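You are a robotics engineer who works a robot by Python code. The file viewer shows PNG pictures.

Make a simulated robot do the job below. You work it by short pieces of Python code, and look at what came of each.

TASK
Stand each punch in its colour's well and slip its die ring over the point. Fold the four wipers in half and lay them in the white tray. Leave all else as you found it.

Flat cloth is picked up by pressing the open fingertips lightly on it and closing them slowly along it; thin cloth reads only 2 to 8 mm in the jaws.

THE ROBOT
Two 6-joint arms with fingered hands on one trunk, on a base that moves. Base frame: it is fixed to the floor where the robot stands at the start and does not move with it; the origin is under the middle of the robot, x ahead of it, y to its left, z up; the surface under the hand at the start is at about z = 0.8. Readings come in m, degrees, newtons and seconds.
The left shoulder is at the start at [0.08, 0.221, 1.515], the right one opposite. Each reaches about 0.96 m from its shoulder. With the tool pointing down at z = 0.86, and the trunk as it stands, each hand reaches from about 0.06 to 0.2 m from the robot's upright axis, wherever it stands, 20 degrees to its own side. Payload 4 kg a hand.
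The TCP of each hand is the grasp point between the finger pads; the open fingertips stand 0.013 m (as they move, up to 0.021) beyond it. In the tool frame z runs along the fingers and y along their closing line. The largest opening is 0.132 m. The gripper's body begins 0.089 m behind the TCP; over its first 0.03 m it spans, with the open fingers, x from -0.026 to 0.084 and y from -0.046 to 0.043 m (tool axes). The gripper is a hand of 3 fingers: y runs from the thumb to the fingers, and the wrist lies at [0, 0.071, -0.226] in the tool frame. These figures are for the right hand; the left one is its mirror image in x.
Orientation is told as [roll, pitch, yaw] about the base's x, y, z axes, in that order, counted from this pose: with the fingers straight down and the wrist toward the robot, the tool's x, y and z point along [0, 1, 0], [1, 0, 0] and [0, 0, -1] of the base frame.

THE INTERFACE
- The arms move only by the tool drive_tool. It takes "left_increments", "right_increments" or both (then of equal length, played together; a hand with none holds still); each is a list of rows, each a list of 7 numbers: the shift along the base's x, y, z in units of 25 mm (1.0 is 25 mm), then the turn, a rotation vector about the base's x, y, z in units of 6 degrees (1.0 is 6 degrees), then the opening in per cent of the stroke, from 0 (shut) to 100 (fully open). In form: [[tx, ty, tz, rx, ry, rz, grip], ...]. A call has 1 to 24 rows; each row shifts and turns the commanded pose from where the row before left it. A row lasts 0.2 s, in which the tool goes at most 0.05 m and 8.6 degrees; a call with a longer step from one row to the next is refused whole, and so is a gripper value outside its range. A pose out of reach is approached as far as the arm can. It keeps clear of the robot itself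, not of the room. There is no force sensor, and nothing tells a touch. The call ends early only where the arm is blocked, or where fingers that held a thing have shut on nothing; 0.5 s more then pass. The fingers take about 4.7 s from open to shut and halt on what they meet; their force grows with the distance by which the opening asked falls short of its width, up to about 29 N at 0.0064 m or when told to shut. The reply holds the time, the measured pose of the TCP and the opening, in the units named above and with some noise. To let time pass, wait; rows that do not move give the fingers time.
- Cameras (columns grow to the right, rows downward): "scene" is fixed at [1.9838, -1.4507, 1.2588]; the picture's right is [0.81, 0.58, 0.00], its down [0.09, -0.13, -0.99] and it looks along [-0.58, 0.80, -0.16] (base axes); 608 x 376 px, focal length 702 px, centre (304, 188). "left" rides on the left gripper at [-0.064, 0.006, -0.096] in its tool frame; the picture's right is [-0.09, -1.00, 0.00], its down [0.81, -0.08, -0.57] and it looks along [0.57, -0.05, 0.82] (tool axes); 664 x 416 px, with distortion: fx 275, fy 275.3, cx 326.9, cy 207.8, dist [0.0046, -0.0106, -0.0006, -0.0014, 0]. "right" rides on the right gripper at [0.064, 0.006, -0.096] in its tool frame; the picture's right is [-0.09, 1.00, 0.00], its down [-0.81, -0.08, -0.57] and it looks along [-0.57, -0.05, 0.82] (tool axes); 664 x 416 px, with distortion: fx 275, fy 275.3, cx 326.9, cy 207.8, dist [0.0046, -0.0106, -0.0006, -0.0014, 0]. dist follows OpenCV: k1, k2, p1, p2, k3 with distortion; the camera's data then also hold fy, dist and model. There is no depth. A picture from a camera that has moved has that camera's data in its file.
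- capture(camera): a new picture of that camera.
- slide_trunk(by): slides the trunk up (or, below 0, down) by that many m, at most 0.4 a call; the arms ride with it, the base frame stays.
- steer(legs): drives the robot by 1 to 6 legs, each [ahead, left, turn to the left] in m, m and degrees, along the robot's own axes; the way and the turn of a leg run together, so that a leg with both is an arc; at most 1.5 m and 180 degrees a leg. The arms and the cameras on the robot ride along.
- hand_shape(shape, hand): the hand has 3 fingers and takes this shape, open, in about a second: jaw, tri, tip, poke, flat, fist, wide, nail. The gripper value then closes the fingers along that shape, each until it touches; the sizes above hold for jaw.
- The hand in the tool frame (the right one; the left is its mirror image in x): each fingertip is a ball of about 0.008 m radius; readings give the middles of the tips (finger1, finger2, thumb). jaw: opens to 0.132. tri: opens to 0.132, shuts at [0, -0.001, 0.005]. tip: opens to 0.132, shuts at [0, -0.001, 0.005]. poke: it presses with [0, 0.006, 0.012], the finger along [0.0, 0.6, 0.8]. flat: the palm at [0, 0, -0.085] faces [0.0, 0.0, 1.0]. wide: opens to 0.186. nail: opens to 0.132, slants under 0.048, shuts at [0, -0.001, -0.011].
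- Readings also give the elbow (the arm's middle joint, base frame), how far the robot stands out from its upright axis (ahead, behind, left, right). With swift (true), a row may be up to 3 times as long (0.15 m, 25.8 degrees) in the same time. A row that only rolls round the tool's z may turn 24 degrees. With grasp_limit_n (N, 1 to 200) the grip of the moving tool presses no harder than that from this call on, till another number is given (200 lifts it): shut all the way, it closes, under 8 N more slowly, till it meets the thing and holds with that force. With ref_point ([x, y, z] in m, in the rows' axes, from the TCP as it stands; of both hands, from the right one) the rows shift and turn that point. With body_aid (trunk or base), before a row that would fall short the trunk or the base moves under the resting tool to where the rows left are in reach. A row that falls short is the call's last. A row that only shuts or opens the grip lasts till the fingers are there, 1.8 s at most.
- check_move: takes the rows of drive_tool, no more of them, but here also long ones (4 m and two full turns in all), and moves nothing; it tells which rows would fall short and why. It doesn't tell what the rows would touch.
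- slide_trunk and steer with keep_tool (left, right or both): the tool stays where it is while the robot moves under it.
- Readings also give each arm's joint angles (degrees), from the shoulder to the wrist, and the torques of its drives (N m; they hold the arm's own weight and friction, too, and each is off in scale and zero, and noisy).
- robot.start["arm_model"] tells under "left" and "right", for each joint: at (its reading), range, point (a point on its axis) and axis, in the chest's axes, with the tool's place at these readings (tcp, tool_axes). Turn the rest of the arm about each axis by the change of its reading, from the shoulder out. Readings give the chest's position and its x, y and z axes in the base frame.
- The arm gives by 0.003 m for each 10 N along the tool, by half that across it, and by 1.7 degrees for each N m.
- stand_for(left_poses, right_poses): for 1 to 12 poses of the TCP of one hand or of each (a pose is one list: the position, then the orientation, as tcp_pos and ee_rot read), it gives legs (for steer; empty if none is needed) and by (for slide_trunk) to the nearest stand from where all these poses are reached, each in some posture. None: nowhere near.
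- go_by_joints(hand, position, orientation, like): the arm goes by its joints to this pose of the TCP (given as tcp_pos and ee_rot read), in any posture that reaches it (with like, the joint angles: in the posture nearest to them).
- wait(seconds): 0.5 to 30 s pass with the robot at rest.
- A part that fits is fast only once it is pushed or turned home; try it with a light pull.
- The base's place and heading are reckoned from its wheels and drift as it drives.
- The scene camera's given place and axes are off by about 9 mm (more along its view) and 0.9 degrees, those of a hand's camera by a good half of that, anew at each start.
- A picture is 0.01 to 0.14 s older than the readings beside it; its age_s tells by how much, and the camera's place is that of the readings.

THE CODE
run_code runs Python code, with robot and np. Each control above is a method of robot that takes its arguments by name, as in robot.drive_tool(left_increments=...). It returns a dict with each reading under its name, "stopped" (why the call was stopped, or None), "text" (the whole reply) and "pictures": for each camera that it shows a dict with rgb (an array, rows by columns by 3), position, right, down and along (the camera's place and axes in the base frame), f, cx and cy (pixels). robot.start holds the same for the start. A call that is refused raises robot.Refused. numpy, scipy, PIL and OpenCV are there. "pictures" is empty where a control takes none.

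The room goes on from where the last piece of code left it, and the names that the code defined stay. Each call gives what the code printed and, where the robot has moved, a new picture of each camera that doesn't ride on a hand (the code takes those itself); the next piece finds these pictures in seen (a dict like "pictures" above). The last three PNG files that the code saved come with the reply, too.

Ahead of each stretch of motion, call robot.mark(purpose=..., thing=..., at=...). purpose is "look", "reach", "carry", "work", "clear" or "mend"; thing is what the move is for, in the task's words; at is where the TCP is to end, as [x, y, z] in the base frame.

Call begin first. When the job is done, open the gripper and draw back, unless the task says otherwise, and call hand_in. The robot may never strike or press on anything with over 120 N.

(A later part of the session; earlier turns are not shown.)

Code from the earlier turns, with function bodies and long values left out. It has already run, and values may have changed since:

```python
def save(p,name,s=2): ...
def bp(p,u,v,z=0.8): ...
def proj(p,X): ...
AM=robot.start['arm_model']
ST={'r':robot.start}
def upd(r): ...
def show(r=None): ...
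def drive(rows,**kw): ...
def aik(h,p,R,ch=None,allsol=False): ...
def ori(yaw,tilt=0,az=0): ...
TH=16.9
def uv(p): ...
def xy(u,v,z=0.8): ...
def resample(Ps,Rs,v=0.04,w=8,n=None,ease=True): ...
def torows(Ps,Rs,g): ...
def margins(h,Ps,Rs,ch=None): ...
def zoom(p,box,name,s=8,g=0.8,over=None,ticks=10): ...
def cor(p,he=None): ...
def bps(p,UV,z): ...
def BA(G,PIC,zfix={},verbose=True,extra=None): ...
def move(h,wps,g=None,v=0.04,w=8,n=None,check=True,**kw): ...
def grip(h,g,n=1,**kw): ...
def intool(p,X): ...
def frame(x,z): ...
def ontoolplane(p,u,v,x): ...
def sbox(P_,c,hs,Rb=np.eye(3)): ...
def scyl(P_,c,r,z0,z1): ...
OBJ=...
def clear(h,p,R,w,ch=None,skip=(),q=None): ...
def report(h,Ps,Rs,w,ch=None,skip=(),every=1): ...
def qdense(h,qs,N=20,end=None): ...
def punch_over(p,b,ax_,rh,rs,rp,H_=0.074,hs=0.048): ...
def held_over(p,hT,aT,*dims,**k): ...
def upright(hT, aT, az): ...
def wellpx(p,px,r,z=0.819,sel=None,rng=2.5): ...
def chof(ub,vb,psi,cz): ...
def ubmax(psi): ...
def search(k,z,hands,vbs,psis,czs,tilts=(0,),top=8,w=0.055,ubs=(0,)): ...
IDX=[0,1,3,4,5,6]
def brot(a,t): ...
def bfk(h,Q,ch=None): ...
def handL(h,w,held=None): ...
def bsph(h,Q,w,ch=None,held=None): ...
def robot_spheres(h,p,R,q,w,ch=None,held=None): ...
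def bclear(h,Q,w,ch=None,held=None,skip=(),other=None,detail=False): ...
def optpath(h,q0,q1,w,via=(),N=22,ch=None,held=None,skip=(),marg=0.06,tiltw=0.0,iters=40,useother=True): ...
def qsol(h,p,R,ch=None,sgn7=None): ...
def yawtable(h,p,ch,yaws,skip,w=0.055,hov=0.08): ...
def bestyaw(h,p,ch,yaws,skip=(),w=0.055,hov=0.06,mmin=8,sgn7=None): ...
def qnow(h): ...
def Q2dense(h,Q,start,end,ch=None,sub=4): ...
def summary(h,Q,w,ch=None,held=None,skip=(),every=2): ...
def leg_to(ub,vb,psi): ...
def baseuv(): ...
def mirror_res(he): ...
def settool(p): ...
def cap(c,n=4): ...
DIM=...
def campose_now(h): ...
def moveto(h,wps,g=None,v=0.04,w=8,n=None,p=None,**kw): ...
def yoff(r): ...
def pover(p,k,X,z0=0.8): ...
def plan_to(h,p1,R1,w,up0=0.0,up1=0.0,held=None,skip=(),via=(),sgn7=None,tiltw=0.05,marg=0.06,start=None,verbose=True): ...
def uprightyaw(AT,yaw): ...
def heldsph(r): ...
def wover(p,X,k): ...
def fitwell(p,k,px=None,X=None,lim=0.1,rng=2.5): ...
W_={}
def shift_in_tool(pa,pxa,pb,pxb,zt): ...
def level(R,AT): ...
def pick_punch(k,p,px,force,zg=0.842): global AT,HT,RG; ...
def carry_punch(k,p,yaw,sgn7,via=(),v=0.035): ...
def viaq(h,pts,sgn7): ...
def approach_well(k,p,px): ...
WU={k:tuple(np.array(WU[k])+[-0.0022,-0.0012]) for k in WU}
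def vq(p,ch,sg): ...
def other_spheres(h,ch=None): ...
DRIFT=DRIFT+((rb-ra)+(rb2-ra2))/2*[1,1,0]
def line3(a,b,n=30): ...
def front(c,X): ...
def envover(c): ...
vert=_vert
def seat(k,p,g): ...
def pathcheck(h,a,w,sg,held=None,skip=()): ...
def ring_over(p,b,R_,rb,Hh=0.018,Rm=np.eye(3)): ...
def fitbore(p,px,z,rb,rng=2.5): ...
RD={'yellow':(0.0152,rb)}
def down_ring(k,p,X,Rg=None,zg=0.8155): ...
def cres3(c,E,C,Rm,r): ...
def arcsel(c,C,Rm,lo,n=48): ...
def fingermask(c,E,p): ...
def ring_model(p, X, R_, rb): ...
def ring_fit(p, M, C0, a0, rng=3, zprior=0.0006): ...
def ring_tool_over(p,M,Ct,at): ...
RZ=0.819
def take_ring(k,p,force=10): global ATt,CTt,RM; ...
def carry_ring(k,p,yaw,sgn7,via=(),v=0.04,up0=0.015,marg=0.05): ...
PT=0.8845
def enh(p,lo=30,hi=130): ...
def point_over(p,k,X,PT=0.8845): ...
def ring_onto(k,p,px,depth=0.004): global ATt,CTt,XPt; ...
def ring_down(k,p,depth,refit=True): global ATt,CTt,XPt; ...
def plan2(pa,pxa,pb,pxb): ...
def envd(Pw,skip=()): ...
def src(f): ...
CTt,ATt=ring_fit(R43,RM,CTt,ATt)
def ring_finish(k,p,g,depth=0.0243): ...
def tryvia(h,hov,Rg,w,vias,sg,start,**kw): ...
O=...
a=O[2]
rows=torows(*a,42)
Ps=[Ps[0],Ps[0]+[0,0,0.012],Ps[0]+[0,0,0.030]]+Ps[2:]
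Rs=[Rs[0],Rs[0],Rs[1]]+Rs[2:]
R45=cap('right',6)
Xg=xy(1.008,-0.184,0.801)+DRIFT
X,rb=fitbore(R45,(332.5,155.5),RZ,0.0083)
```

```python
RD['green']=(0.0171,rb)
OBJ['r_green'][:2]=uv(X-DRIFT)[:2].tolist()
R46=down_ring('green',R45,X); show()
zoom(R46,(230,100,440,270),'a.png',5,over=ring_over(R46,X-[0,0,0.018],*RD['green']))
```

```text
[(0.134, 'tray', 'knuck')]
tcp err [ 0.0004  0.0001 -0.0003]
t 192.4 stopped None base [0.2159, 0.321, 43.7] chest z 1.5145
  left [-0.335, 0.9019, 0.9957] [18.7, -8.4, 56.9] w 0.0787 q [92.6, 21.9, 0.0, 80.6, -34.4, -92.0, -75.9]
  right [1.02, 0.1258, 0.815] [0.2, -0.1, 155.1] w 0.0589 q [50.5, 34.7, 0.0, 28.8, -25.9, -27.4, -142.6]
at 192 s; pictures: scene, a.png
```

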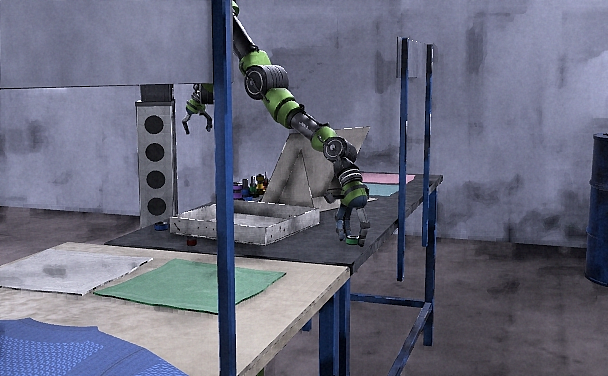

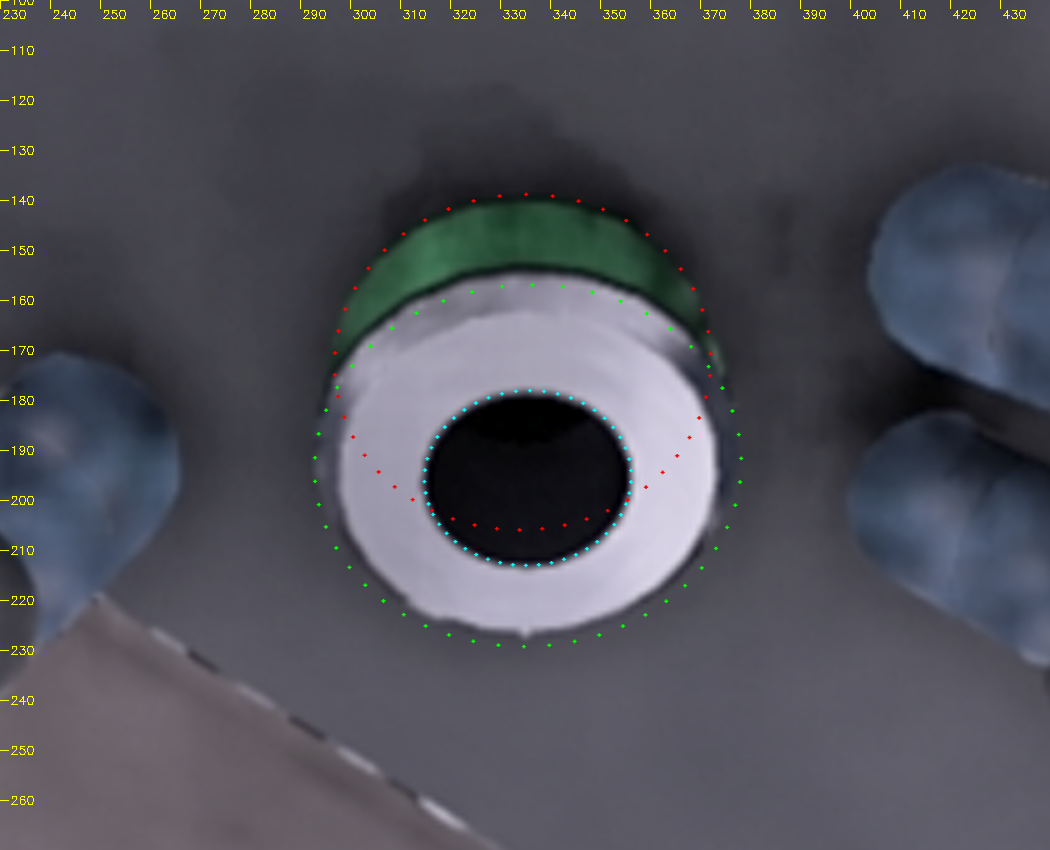

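```python
R47=take_ring('green',R46,12)
```

```text
bore [1.0209 0.1269 0.819 ] 0.00841 48 0.09
  edge 0 0.0084 0 48 0.1
  edge 1 0.01511 0 27 0.27
  edge 2 0.0171 0.00218 16 0.15
  edge 3 0.0171 0.01672 17 0.26
[ 0.      0.001  -0.0038]
[[0.0119, 0.021, 0.0054], [-0.0122, 0.0211, 0.0043], [-0.0009, -0.022, 0.0046]] 0.0267
ring in tool [ 0.0001  0.0016 -0.0039] [-0.0085  0.0044 -1.    ] n [48, 18, 12, 15] rms 0.24
t 197.2 stopped None base [0.2159, 0.321, 43.7] chest z 1.5145
  left [-0.335, 0.9019, 0.9956] [18.7, -8.4, 56.9] w 0.0787 q [92.6, 21.9, 0.0, 80.6, -34.4, -92.0, -75.9]
  right [1.0193, 0.1259, 0.8468] [0.2, 0.0, 155.1] w 0.0269 q [50.5, 29.0, 0.0, 44.7, -19.7, -36.8, -150.0]
ring in tool [ 0.      0.0014 -0.0039] [-0.0062  0.0121 -0.9999] n [48, 16, 12, 12] rms 0.31
at 197 s; pictures: scene, a.png
```

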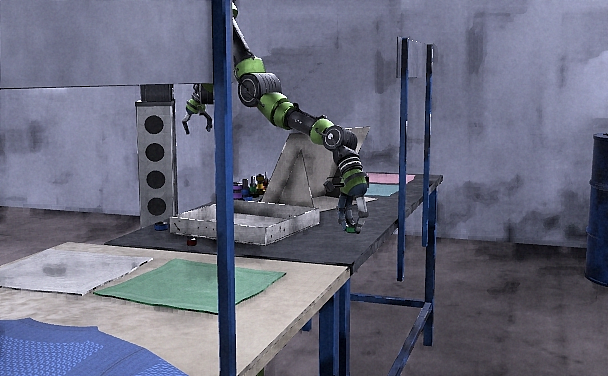

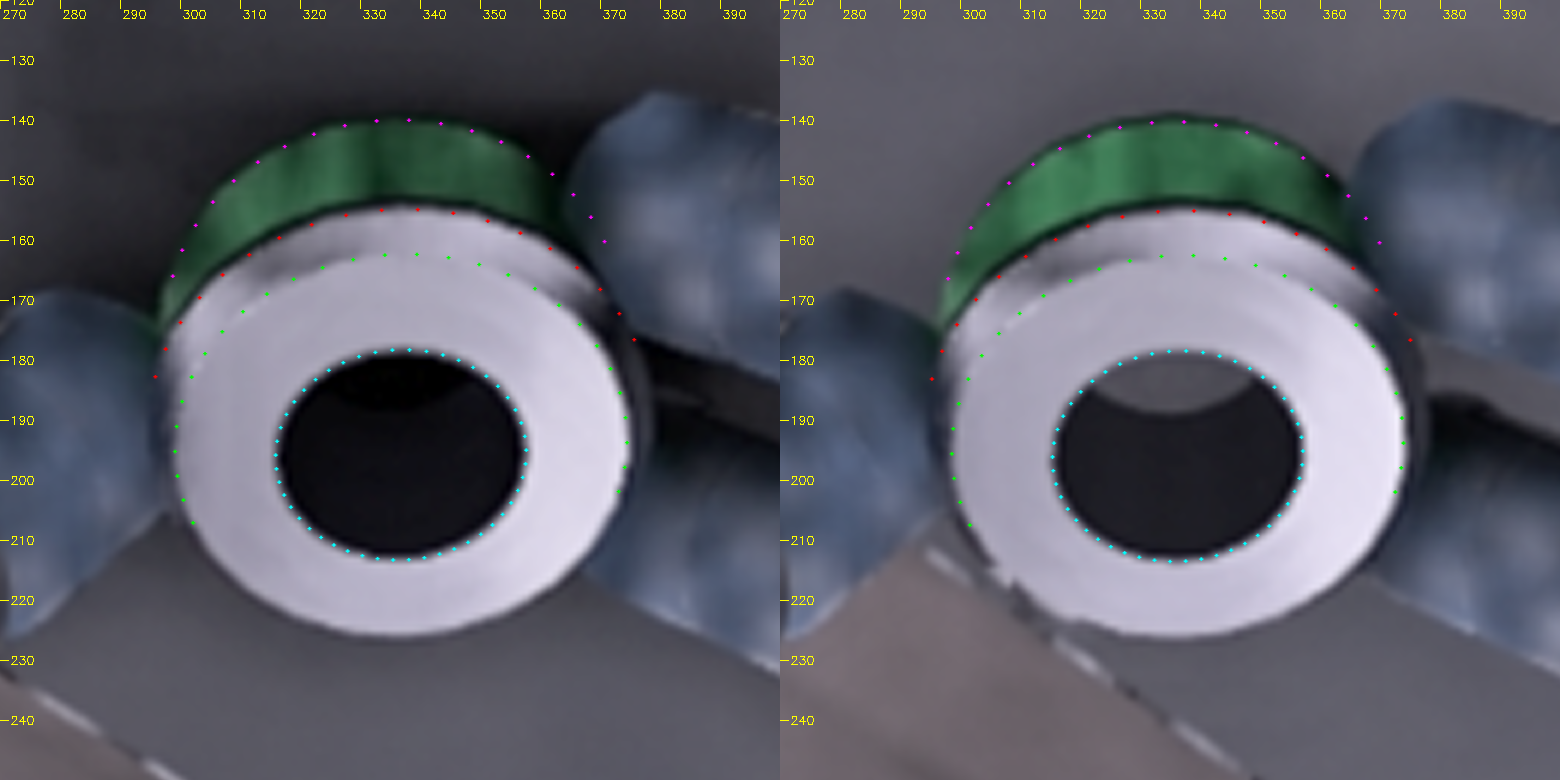

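```python
for yw in (170,180,190,200):
    print(yw,[aik('right',xy(*WU['green'],z)+DRIFT,ori(TH+yw))[0].round(0) for z in (0.87,0.93)], bclear('right',vq((*WU['green'],0.873,yw),None,-1)[None],0.05,skip=['p_green','table','rack'],detail=True))
res={}
for nm,vv in {'A':[(0.75,-0.08,0.95,140),(0.58,0.08,0.97,150),(0.50,0.2,0.97,180)],'B':[]}.items():
    res[nm]=carry_ring('green',R47,183,-1,via=[vq(v,None,-1) for v in vv],v=0.042)
```

```text
170 [np.float64(14.0), np.float64(6.0)] [(0.035, 'p_yellow', 'tip')]
180 [np.float64(20.0), np.float64(12.0)] [(0.041, 'p_yellow', 'tip')]
190 [np.float64(26.0), np.float64(19.0)] [(0.036, 'p_blue', 'tip')]
200 [np.float64(33.0), np.float64(26.0)] [(0.03, 'p_blue', 'fing')]
   [ 1.012 -0.181  0.862] tilt 0 (0.04, 'table', 'held') 21
   [ 0.921 -0.121  0.909] tilt 12 (0.082, 'board', 'fore') 20
   [ 0.818 -0.057  0.967] tilt 21 (0.076, 'board', 'fore') 19
   [0.712 0.008 1.017] tilt 27 (0.048, 'board', 'knuck') 21
   [0.621 0.076 1.026] tilt 24 (0.05, 'board', 'palm') 10
   [0.559 0.154 1.007] tilt 16 (0.059, 'board', 'knuck') 8
   [0.513 0.254 0.982] tilt 8 (0.046, 'gusset0', 'knuck') 8
   [0.488 0.368 0.942] tilt 1 (0.036, 'p_green', 'held') 13
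  min (0.036, 'p_green', 'held') joint margin 7.7
23 min (0.039, 'p_green', 'held') end (0.024, 'p_green', 'held')
   [ 1.012 -0.181  0.862] tilt 0 (0.04, 'table', 'held') 21
   [ 0.97  -0.083  0.927] tilt 5 (0.076, 'board', 'fore') 21
   [0.913 0.017 1.003] tilt 7 (0.068, 'board', 'fore') 22
   [0.847 0.114 1.078] tilt 8 (0.083, 'board', 'fing') 22
   [0.771 0.203 1.129] tilt 8 (0.048, 'board', 'tip') 10
   [0.685 0.275 1.103] tilt 6 (0.057, 'board', 'tip') 8
   [0.59  0.327 1.026] tilt 3 (0.064, 'gusset0', 'tip') 9
   [0.488 0.368 0.942] tilt 1 (0.036, 'p_green', 'held') 13
  min (0.036, 'p_green', 'held') joint margin 7.7
25 min (0.041, 'p_green', 'held') end (0.024, 'p_green', 'held')
at 197 s; pictures: none, as the robot has not moved
```

```python
a=res['A'][0]; print(margins('right',*a).min())
drive({'right':torows(*a,0)}); show()
R48=cap('right',6); CTt,ATt=ring_fit(R48,RM,CTt,ATt)
Xg=xy(*WU['green'],PT)+DRIFT; px=proj(cor(R48),Xg); print(px,proj(cor(R48),Xg-[0,0,0.0625]))
save(R48,'b.png')
zoom(R48,(285,45,375,150),'a.png',9,over=point_over(R48,'green',Xg)+wover(R48,Xg,'green'),ticks=5)
```

```text
7.697976216275606
t 202.1 stopped None base [0.2159, 0.321, 43.7] chest z 1.5145
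  left [-0.3358, 0.9018, 0.9951] [18.7, -8.4, 56.9] w 0.0787 q [92.5, 21.7, 0.0, 80.9, -34.5, -92.1, -75.9]
  right [0.3557, 0.4977, 0.9301] [-0.1, -0.7, -160.3] w 0.0271 q [-73.8, -14.4, 0.0, 113.2, -39.9, -101.6, -89.4]
ring in tool [ 0.0004  0.0014 -0.0045] [-0.0324 -0.0014 -0.9995] n [48, 18, 11, 15] rms 0.2
[328.973  113.4102] [327.3736  86.6503]
at 202 s; pictures: scene, b.png, a.png
```

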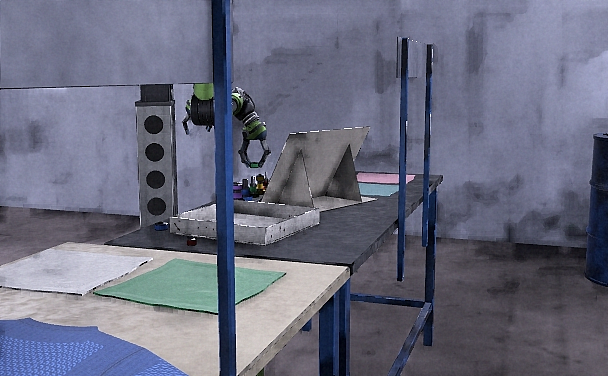

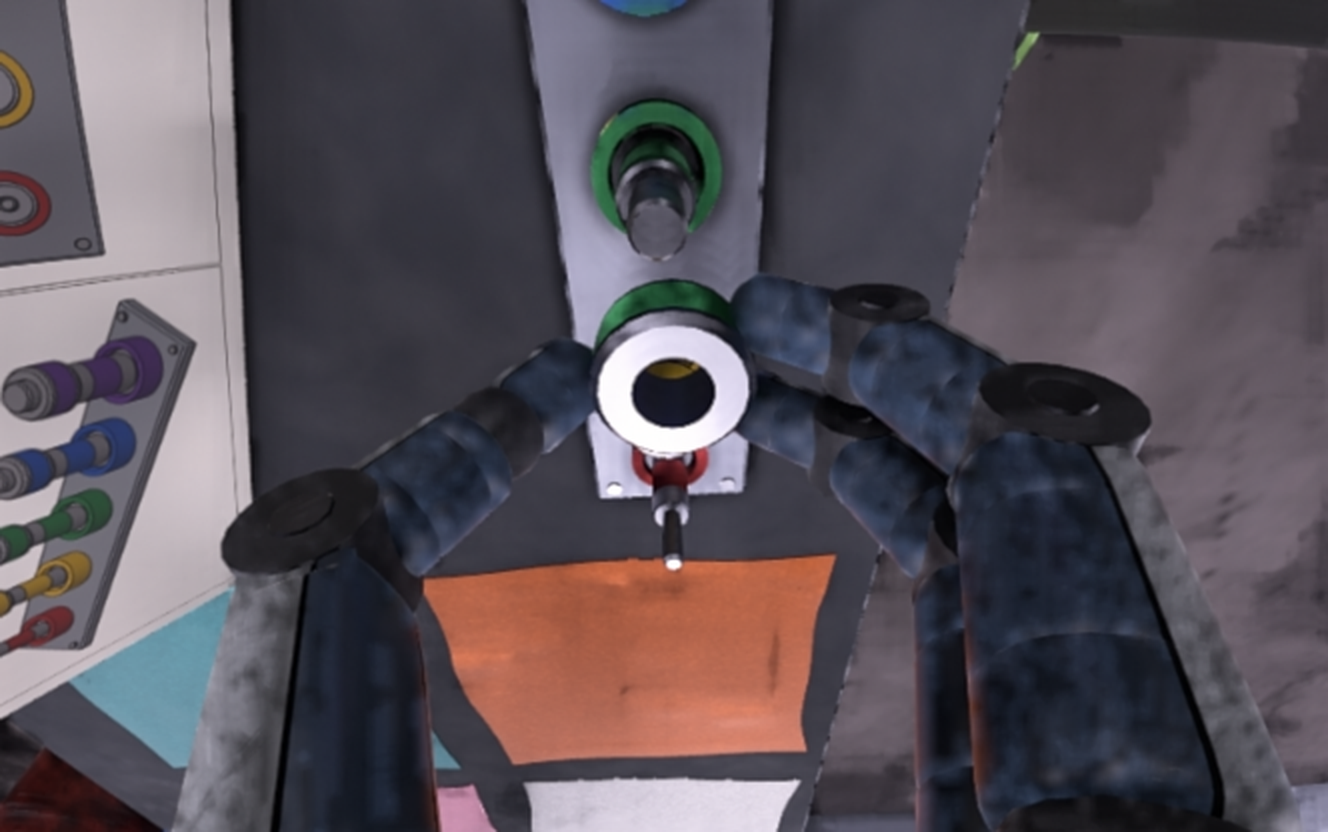

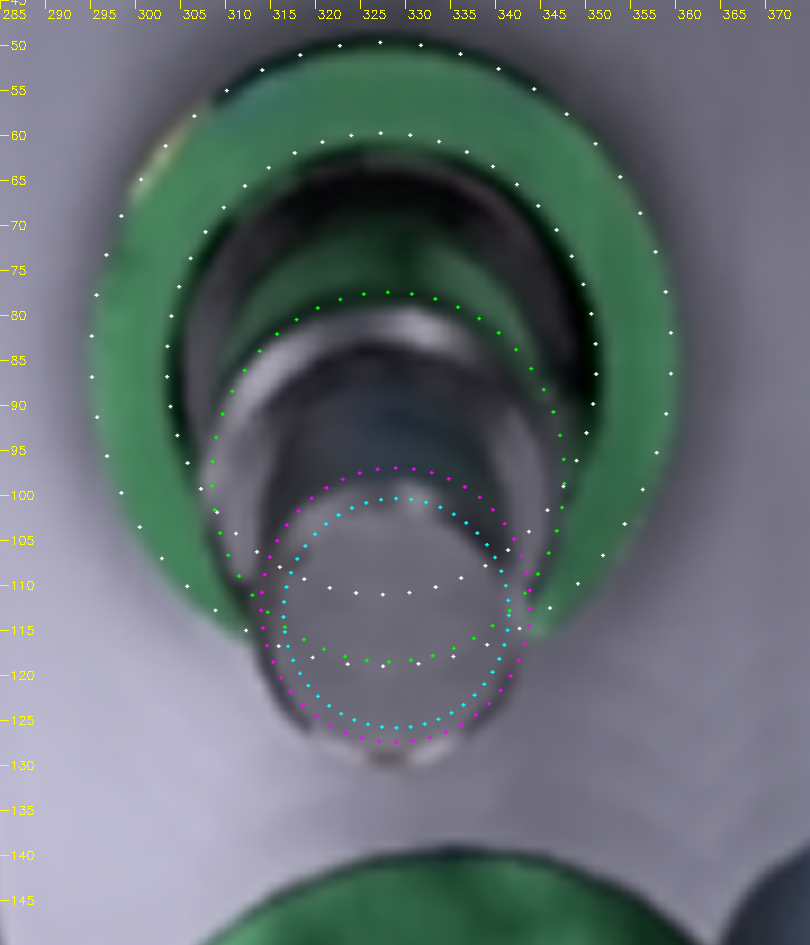

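```python
W_['green']=fitwell(R48,'green',px=(327.5,87),lim=0.4); print(bp(cor(R48),328.3,115.3,PT)-W_['green'])
p=ring_onto('green',R48,(328.3,115.3)); show()
```

```text
well green [0.3624 0.4813 0.822 ] n [29, 28] rms 0.41
[0.0004 0.0006 0.0625]
ring in tool [ 0.0004  0.0014 -0.0045] [-0.0269 -0.0008 -0.9996] n [48, 18, 11, 14] rms 0.27
ring bottom - point top [0.0001 0.0005 0.0039] axis [ 0.0009 -0.0054  1.    ]
t 203.9 stopped None base [0.2159, 0.321, 43.7] chest z 1.5145
  left [-0.3361, 0.9022, 0.995] [18.7, -8.4, 56.9] w 0.0787 q [92.5, 21.8, 0.0, 80.8, -34.5, -92.1, -75.9]
  right [0.3624, 0.4821, 0.9017] [-1.8, 0.1, -160.2] w 0.0271 q [-74.9, -17.9, 0.0, 111.1, -40.1, -96.8, -84.1]
at 204 s; pictures: scene, a.png
```

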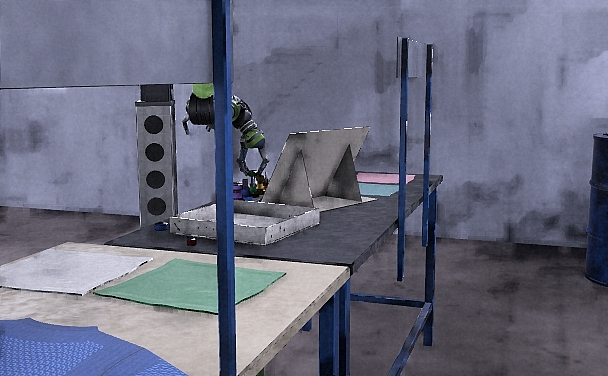

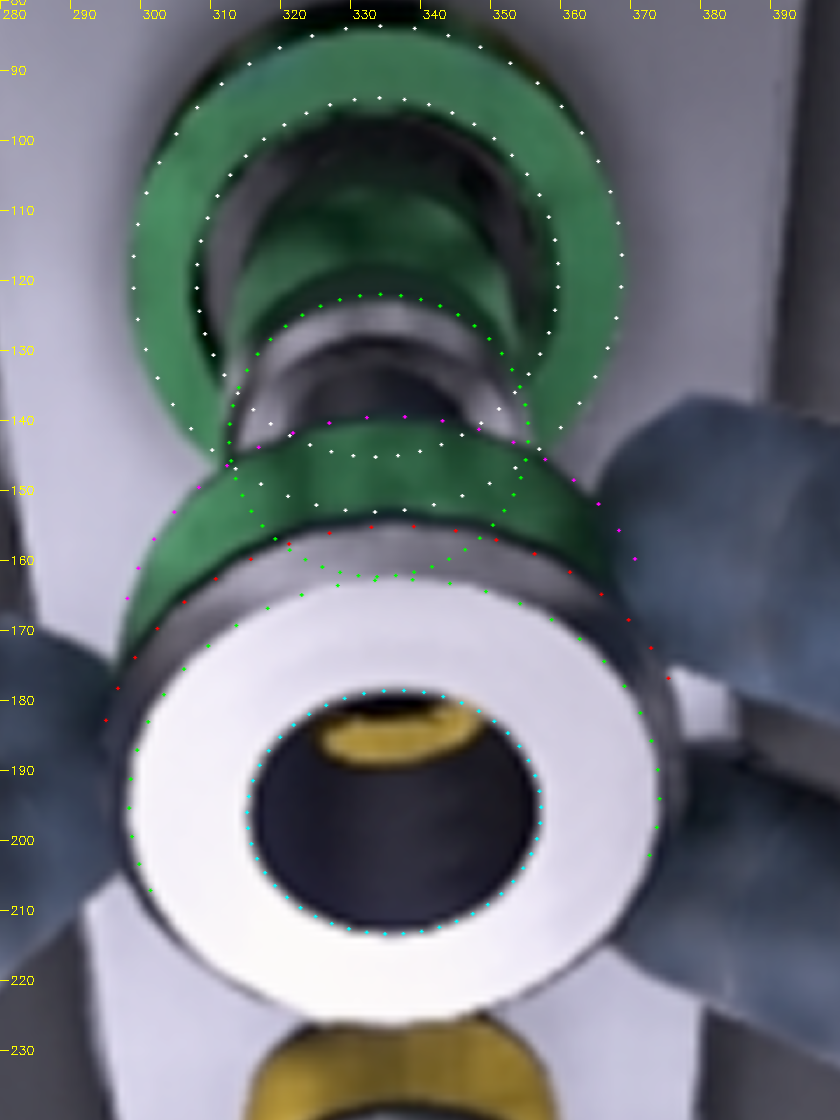

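```python
p=ring_down('green',p,0.008); show()
```

```text
well green [0.3626 0.4816 0.822 ] n [23, 23] rms 0.38
shift [0.0002 0.0003 0.    ]
[[0.0119, 0.021, 0.0054], [-0.012, 0.0215, 0.0051], [-0.0009, -0.022, 0.0046]]
ring in tool [ 0.0004  0.0015 -0.0043] [-0.0135  0.002  -0.9999] n [48, 19, 10, 10] rms 0.27
ring bottom - point top [-0.0002  0.0002 -0.0085] axis [ 0.0026 -0.0188  0.9998]
t 205.3 stopped None base [0.2159, 0.321, 43.7] chest z 1.5145
  left [-0.3361, 0.9022, 0.9949] [18.7, -8.4, 56.9] w 0.0787 q [92.5, 21.8, 0.0, 80.8, -34.5, -92.1, -75.9]
  right [0.3626, 0.482, 0.8895] [-1.7, 0.1, -160.2] w 0.0269 q [-74.9, -17.8, 0.0, 109.0, -40.0, -95.2, -82.8]
at 205 s; pictures: scene, a.png
```

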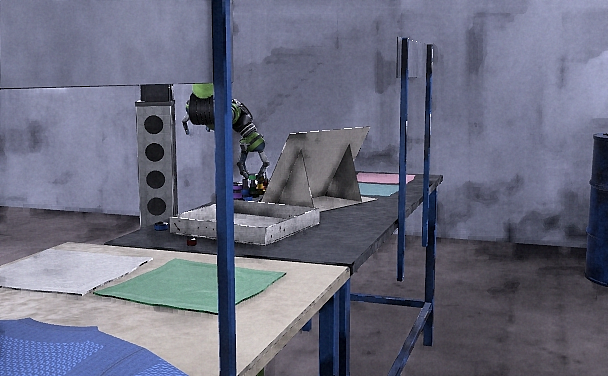

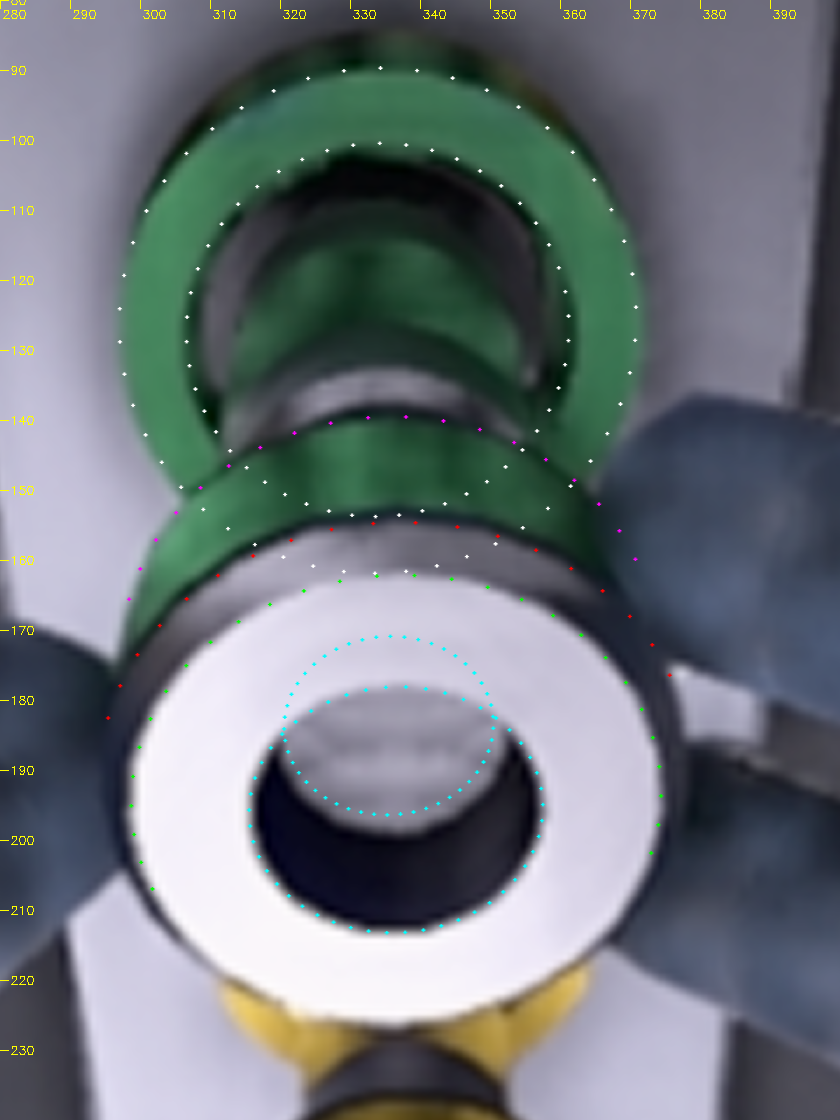

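```python
R49=ring_finish('green',p,42,depth=0.0238)
```

```text
[[0.0119, 0.021, 0.0054], [-0.012, 0.0215, 0.0051], [-0.0009, -0.022, 0.0046]]
ring in tool [-0.0001  0.0014 -0.0043] [-0.0176  0.0039 -0.9998] n [32, 20, 12, 13] rms 0.23
ring bottom - point top [-0.      0.0004 -0.0231] axis [-0.0005 -0.0155  0.9999]
t 207.9 stopped None base [0.2159, 0.321, 43.7] chest z 1.5145
  left [-0.3361, 0.9021, 0.9949] [18.7, -8.4, 56.9] w 0.0787 q [92.5, 21.8, 0.0, 80.8, -34.5, -92.1, -75.9]
  right [0.3628, 0.4815, 0.8746] [-1.7, 0.1, -160.3] w 0.055 q [-74.9, -17.6, 0.0, 106.3, -39.9, -93.4, -81.2]
bore [0.3626 0.484  0.877 ] 0.00871 34 0.41
bore - point [-0.0004  0.0018 -0.0075]
at 208 s; pictures: scene, a.png
```

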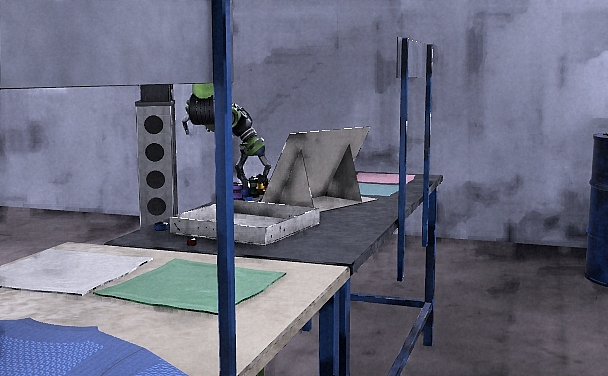

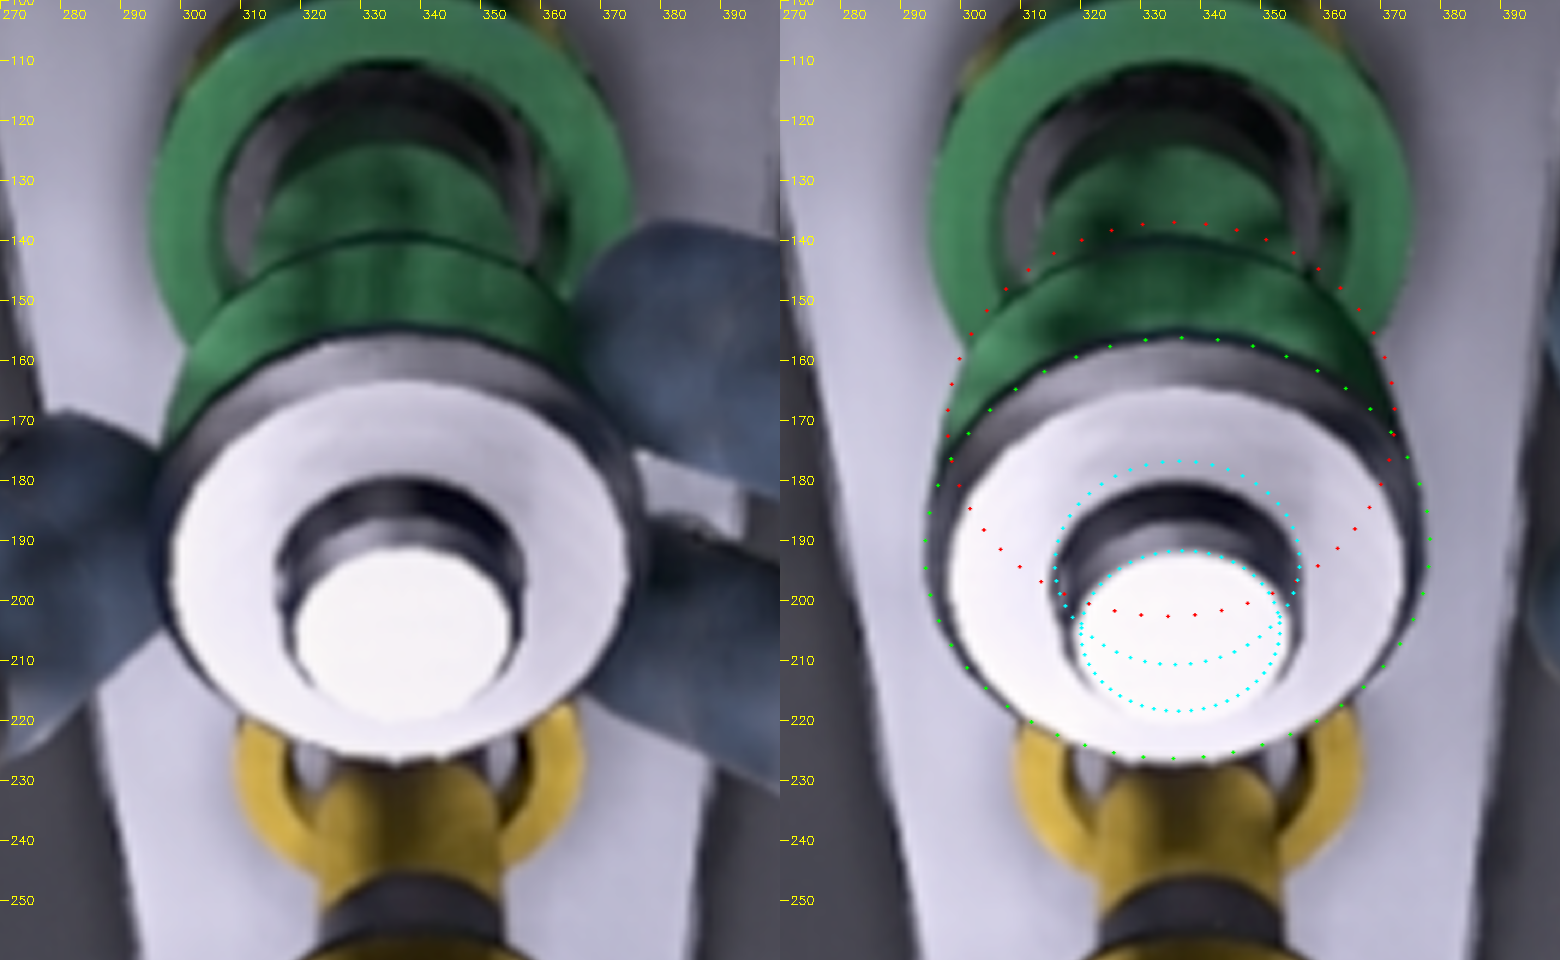

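```python
def yawtab(h,u,v,ch,yaws,skip,w=0.058,z=0.8155,dz=0.055,sg=-1):
    o=[]
    for y in yaws:
        try:
            q=qsol(h,xy(u,v,z)+DRIFT,ori(TH+y),ch,sg); q2=qsol(h,xy(u,v,z+dz)+DRIFT,ori(TH+y),ch,sg)
        except AssertionError: continue
        rg=np.array(AM[h]['range']); m=min(np.minimum(x-rg[:,0],rg[:,1]-x)[IDX].min() for x in (q,q2))
        c=bclear(h,q[None],w,ch,skip=['table','rack']+skip,detail=True)[0]
        o.append((y,round(m),c[0],c[1][:5]))
    return o
for st in [None,(0.10,0.22,15),(0.12,0.24,26.8),(0.14,0.2,20)]:
    ch=None if st is None else chof(*st,1.5145)
    print(st)
    print(' blue',yawtab('right',0.427,-0.196,ch,range(50,130,10),['r_blue']))
    print(' red',yawtab('right',0.603,-0.338,ch,range(-30,130,10),['r_red']))
    for k in ('blue','red'): print(' well',k,yawtab('right',*WU[k],ch,range(150,210,10),['p_'+k],z=0.873))
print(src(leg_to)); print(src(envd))
```

```text
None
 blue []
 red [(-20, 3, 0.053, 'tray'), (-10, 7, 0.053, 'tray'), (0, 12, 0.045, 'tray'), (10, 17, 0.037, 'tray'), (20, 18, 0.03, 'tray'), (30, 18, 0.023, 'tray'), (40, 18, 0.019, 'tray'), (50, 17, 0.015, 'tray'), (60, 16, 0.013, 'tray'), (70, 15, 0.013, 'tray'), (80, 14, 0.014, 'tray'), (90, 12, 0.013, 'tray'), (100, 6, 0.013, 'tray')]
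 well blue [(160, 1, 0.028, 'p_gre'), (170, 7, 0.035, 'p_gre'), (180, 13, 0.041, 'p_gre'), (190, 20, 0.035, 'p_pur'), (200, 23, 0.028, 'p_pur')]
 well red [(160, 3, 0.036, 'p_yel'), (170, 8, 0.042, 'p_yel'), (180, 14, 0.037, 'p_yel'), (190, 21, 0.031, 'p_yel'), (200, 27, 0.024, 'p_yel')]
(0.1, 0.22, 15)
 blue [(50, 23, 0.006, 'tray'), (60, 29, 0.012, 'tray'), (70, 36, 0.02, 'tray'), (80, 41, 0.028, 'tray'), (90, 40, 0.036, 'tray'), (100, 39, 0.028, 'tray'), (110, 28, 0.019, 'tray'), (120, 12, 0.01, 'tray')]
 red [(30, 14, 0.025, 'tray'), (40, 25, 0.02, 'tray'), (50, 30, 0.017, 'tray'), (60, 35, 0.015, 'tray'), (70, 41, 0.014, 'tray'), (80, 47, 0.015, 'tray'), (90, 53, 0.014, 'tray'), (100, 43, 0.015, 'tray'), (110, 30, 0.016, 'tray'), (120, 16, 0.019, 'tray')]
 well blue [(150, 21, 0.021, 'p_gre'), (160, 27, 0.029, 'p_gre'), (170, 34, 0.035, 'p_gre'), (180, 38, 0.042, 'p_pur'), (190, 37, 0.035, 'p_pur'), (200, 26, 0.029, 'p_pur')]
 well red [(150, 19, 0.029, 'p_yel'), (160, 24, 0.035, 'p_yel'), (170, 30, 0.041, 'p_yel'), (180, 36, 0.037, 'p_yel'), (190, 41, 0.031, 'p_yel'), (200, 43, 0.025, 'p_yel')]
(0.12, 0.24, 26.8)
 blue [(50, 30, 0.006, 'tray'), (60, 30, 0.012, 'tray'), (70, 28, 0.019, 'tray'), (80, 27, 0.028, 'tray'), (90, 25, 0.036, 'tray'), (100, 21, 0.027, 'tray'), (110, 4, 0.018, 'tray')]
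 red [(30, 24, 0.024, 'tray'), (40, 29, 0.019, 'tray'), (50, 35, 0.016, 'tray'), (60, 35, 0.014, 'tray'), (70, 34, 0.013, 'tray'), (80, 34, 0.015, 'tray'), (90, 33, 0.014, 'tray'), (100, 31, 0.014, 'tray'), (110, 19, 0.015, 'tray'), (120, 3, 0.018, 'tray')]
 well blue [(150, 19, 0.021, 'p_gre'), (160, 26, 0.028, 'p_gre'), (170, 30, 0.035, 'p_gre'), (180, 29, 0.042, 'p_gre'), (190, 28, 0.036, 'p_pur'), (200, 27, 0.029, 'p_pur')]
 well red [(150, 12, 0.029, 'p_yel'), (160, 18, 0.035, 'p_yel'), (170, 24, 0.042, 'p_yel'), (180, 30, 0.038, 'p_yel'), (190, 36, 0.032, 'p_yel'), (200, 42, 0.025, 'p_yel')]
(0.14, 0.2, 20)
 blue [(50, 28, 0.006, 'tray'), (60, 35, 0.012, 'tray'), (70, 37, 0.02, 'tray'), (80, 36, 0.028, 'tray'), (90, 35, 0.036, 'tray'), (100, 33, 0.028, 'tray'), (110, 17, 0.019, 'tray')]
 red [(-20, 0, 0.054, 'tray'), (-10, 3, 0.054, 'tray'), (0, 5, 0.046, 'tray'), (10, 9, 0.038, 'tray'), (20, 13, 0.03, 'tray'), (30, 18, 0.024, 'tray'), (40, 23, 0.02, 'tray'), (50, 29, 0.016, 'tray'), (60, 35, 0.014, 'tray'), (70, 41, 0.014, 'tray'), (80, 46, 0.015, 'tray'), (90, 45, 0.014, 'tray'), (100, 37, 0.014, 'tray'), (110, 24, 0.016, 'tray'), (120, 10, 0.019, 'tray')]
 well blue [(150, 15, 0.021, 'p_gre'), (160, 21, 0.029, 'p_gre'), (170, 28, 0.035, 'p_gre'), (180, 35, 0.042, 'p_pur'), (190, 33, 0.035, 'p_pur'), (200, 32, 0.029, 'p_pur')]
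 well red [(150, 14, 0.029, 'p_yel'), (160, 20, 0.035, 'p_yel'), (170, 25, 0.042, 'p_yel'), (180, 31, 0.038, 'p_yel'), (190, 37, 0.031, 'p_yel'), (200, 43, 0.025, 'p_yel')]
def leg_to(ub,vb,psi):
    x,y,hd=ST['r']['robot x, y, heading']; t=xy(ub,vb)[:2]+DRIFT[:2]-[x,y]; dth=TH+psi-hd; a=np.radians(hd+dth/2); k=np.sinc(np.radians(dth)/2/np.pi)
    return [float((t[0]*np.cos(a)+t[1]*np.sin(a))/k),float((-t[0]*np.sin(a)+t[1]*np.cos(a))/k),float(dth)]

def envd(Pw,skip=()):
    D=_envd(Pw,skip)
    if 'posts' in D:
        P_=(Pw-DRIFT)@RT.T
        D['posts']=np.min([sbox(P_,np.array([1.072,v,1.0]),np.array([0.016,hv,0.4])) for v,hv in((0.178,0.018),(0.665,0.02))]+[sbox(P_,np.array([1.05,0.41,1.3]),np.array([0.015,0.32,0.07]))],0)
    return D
at 208 s; pictures: none, as the robot has not moved
```

```python
for st in [(0.12,0.15,26.8),(0.14,0.16,26.8),(0.15,0.19,26.8),(0.13,0.2,22)]:
    ch=chof(*st,1.5145)
    print(st, np.round(leg_to(*st),3))
    print(' blue',yawtab('right',0.427,-0.196,ch,range(80,110,5),['r_blue']))
    print(' red',yawtab('right',0.603,-0.338,ch,range(-10,50,10),['r_red']))
    for k in ('blue','red'): print(' well',k,yawtab('right',*WU[k],ch,range(160,200,10),['p_'+k],z=0.873))
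show(); print(baseuv())
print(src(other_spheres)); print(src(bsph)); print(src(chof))
```

```text
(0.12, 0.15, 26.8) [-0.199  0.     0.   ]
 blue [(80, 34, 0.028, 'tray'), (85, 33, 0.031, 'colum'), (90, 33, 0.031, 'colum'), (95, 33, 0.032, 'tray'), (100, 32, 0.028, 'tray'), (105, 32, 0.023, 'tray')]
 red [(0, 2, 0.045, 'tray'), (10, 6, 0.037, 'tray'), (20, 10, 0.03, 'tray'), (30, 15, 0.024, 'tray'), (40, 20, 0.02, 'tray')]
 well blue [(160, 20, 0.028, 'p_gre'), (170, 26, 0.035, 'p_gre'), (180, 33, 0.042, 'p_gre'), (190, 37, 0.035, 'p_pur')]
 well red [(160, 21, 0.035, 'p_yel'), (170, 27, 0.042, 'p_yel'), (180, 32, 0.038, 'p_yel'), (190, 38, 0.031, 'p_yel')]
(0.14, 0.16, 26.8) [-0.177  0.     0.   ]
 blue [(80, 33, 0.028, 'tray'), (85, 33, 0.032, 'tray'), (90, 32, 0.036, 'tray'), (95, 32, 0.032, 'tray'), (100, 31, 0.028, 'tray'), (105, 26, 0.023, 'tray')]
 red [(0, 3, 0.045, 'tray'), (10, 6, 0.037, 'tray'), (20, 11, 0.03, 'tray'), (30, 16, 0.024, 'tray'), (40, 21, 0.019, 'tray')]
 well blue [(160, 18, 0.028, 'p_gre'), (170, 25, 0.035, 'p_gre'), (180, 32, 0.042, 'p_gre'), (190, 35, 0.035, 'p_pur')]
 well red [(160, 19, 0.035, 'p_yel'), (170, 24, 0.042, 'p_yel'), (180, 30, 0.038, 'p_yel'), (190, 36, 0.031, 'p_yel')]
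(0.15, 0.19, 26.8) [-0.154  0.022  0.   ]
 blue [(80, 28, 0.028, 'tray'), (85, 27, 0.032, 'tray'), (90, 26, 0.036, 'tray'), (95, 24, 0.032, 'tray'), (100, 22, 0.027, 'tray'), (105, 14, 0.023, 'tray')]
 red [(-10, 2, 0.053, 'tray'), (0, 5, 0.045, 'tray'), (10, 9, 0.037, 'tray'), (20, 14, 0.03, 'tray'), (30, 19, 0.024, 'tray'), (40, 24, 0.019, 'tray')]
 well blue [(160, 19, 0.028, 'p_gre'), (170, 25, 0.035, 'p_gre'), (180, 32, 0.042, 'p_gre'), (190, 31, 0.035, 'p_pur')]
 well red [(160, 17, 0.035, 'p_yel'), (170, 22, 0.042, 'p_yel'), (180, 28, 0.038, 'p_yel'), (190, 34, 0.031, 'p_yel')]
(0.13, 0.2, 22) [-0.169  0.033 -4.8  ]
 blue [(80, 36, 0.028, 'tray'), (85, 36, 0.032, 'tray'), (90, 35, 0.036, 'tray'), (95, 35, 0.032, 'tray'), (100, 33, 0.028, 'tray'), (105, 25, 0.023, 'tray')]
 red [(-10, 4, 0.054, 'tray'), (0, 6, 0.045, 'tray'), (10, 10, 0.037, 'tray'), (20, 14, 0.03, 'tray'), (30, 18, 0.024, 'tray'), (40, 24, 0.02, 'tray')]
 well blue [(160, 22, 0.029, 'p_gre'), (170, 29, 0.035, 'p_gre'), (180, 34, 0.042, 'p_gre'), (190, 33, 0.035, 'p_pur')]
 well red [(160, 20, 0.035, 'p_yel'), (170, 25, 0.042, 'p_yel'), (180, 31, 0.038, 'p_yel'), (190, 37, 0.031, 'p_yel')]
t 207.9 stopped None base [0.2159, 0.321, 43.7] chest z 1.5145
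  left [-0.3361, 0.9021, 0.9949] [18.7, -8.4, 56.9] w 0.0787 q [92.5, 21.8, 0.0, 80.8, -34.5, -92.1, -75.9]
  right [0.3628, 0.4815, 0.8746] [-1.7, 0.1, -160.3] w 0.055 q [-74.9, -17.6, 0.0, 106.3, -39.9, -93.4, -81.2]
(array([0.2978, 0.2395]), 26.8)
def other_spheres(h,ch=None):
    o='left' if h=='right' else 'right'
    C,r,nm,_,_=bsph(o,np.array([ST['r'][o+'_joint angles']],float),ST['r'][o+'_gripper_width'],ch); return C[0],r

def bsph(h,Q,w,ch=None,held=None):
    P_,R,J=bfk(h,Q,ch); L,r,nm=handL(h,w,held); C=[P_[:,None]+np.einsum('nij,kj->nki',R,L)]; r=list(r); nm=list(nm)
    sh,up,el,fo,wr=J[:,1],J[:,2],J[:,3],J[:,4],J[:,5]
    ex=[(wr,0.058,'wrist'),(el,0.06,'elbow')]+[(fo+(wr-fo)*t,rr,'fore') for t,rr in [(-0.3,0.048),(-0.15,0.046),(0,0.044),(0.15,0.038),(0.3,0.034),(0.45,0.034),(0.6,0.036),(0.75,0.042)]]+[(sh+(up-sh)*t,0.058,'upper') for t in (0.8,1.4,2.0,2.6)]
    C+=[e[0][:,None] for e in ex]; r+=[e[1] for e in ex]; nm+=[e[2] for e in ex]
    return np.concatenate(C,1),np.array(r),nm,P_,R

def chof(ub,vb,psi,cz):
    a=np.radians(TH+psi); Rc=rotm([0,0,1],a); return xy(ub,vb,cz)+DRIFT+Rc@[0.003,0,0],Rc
at 208 s; pictures: none, as the robot has not moved
```

```python
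L_=cap('left',3); save(L_,'a.png')
print(ST['r']['text'][:1800])
```

```text
time: 207.9
left_tcp_pos: [-0.3361, 0.9021, 0.9949]
left_ee_rot: [18.7, -8.4, 56.9]
left_gripper_width: 0.0787
left_shape: jaw
left_fingertips: [[-0.0123, 0.048, 0.005], [0.0119, 0.0483, 0.0054], [-0.0005, -0.0494, 0.0044]]
left_joint angles: [92.5, 21.8, 0.0, 80.8, -34.5, -92.1, -75.9]
left_joint torques: [-0.14, 17.77, -0.62, 8.18, -0.45, 0.13, 0.13]
left_elbow: [-0.006, 0.657, 1.18]
right_tcp_pos: [0.3628, 0.4815, 0.8746]
right_ee_rot: [-1.7, 0.1, -160.3]
right_gripper_width: 0.055
right_shape: jaw
right_fingertips: [[0.0123, 0.0353, 0.0047], [-0.011, 0.035, 0.006], [-0.0001, -0.0367, 0.0042]]
right_joint angles: [-74.9, -17.6, 0.0, 106.3, -39.9, -93.4, -81.2]
right_joint torques: [-0.66, 3.08, -0.29, 7.66, -0.64, -0.32, 0.18]
right_elbow: [0.462, 0.15, 1.146]
right joints allow a turn about the tool's z of: [40.0, -80.0]
trunk travel left (down, up): [-0.767, 0.073]
robot x, y, heading: [0.2159, 0.321, 43.7]
stands out: [0.29, 0.29, 0.84, 0.36]
chest position: [0.2137, 0.3241, 1.5145]
chest axes: [[0.7221, 0.6918, -0.0004], [-0.6918, 0.7221, -0.0015], [-0.0008, 0.0014, 1.0]]
at 208 s; pictures: a.png
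```

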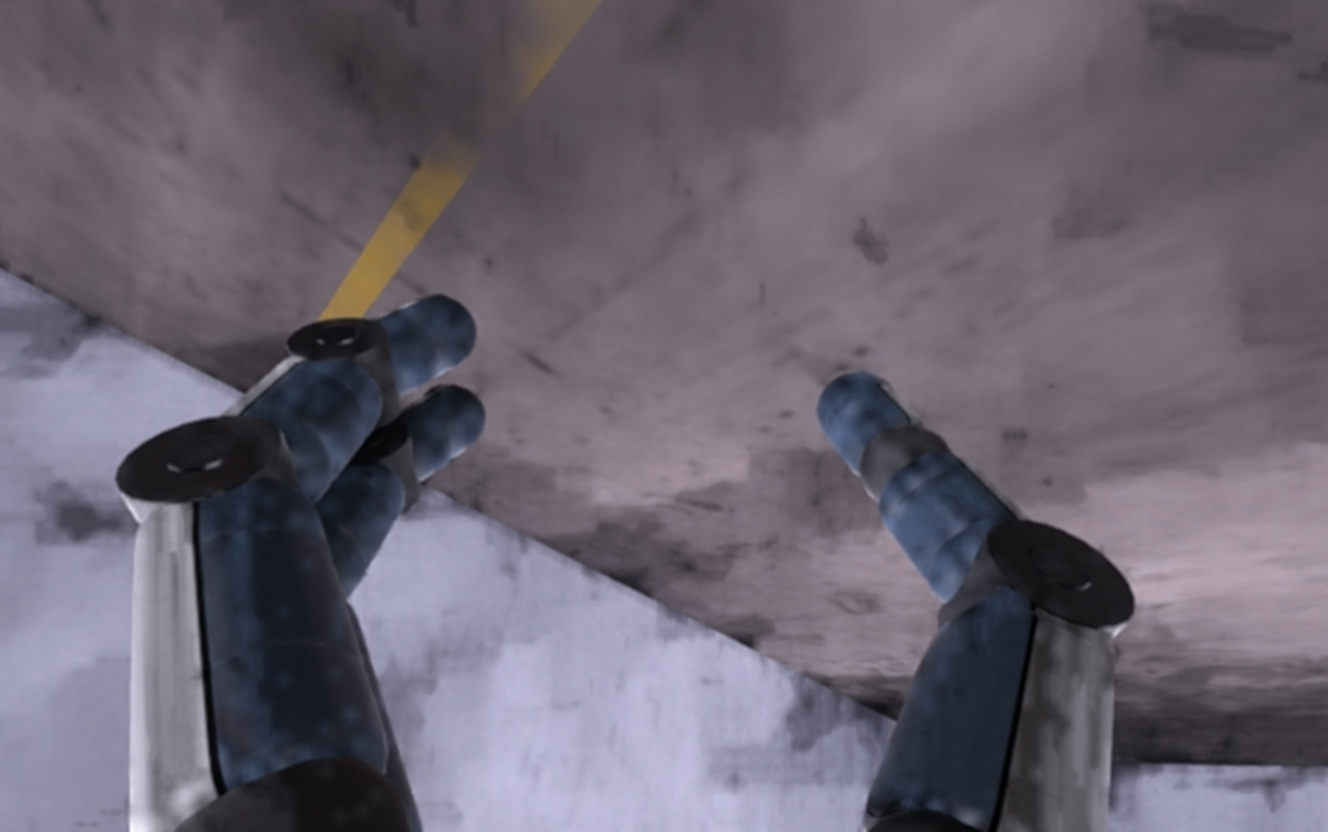

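```python
robot.mark(purpose='clear',thing='green die ring',at=(R49['tcp']+[0,0,0.075]).tolist())
drive({'right':[[0,0,z,0,0,0,42] for z in (0.45,0.8,1.0,0.75)]})
robot.mark(purpose='reach',thing='blue die ring',at=(xy(0.427,-0.196,0.8155)+DRIFT).tolist())
upd(robot.steer(legs=[leg_to(0.13,0.20,22)])); show(); print(baseuv())
R50=cap('right',4); save(R50,'a.png')
RD['blue']=(0.019,0.0104)
Rg=ori(TH+90); hov=xy(0.427,-0.196,0.8155+0.06)+DRIFT
D=plan_to('right',hov,Rg,0.06,up1=0.02,sgn7=-1,start=(R50['tcp'],R50['R']),marg=0.06,tiltw=0.03)
a=resample(*D,v=0.045,w=8); pc=pathcheck('right',a,0.06,-1); print(len(a[0]),pc)
```

```text
t 210.9 stopped None base [0.0677, 0.2325, 38.8] chest z 1.5145
  left [-0.428, 0.8627, 0.9955] [18.8, -8.2, 51.9] w 0.0787 q [92.5, 21.7, 0.0, 80.9, -34.5, -92.1, -75.9]
  right [0.2313, 0.3826, 0.9484] [-1.7, 0.0, -165.3] w 0.0552 q [-74.9, -17.9, 0.0, 119.0, -41.1, -102.8, -89.3]
(array([0.1303, 0.1979]), 21.9)
   [0.332 0.294 0.948] tilt 2 (0.108, 'p_blue', 'tip') 13
   [0.381 0.223 0.948] tilt 9 (0.066, 'p_purple', 'tip') 9
   [0.424 0.15  0.944] tilt 18 (0.072, 'p_purple', 'tip') 8
   [0.461 0.076 0.938] tilt 24 (0.069, 'column', 'elbow') 8
   [ 0.483 -0.005  0.935] tilt 29 (0.059, 'column', 'elbow') 9
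   [ 0.478 -0.09   0.932] tilt 26 (0.06, 'column', 'elbow') 15
   [ 0.455 -0.165  0.924] tilt 18 (0.059, 'column', 'elbow') 27
   [ 0.428 -0.195  0.895] tilt 0 (0.04, 'column', 'elbow') 31
  min (0.04, 'column', 'elbow') joint margin 8.0
18 [(0.106, 'p_blue', 'tip'), (0.096, 'p_blue', 'tip'), (0.082, 'p_purple', 'tip'), (0.063, 'p_purple', 'tip'), (0.058, 'p_purple', 'tip'), (0.068, 'p_purple', 'tip'), (0.08, 'p_purple', 'tip'), (0.076, 'column', 'elbow'), (0.063, 'column', 'elbow'), (0.058, 'column', 'elbow'), (0.059, 'column', 'elbow'), (0.059, 'column', 'elbow'), (0.06, 'column', 'elbow'), (0.06, 'tray', 'tip'), (0.056, 'column', 'elbow'), (0.048, 'column', 'elbow'), (0.04, 'column', 'elbow'), (0.041, 'column', 'elbow')]
at 211 s; pictures: scene, a.png
```

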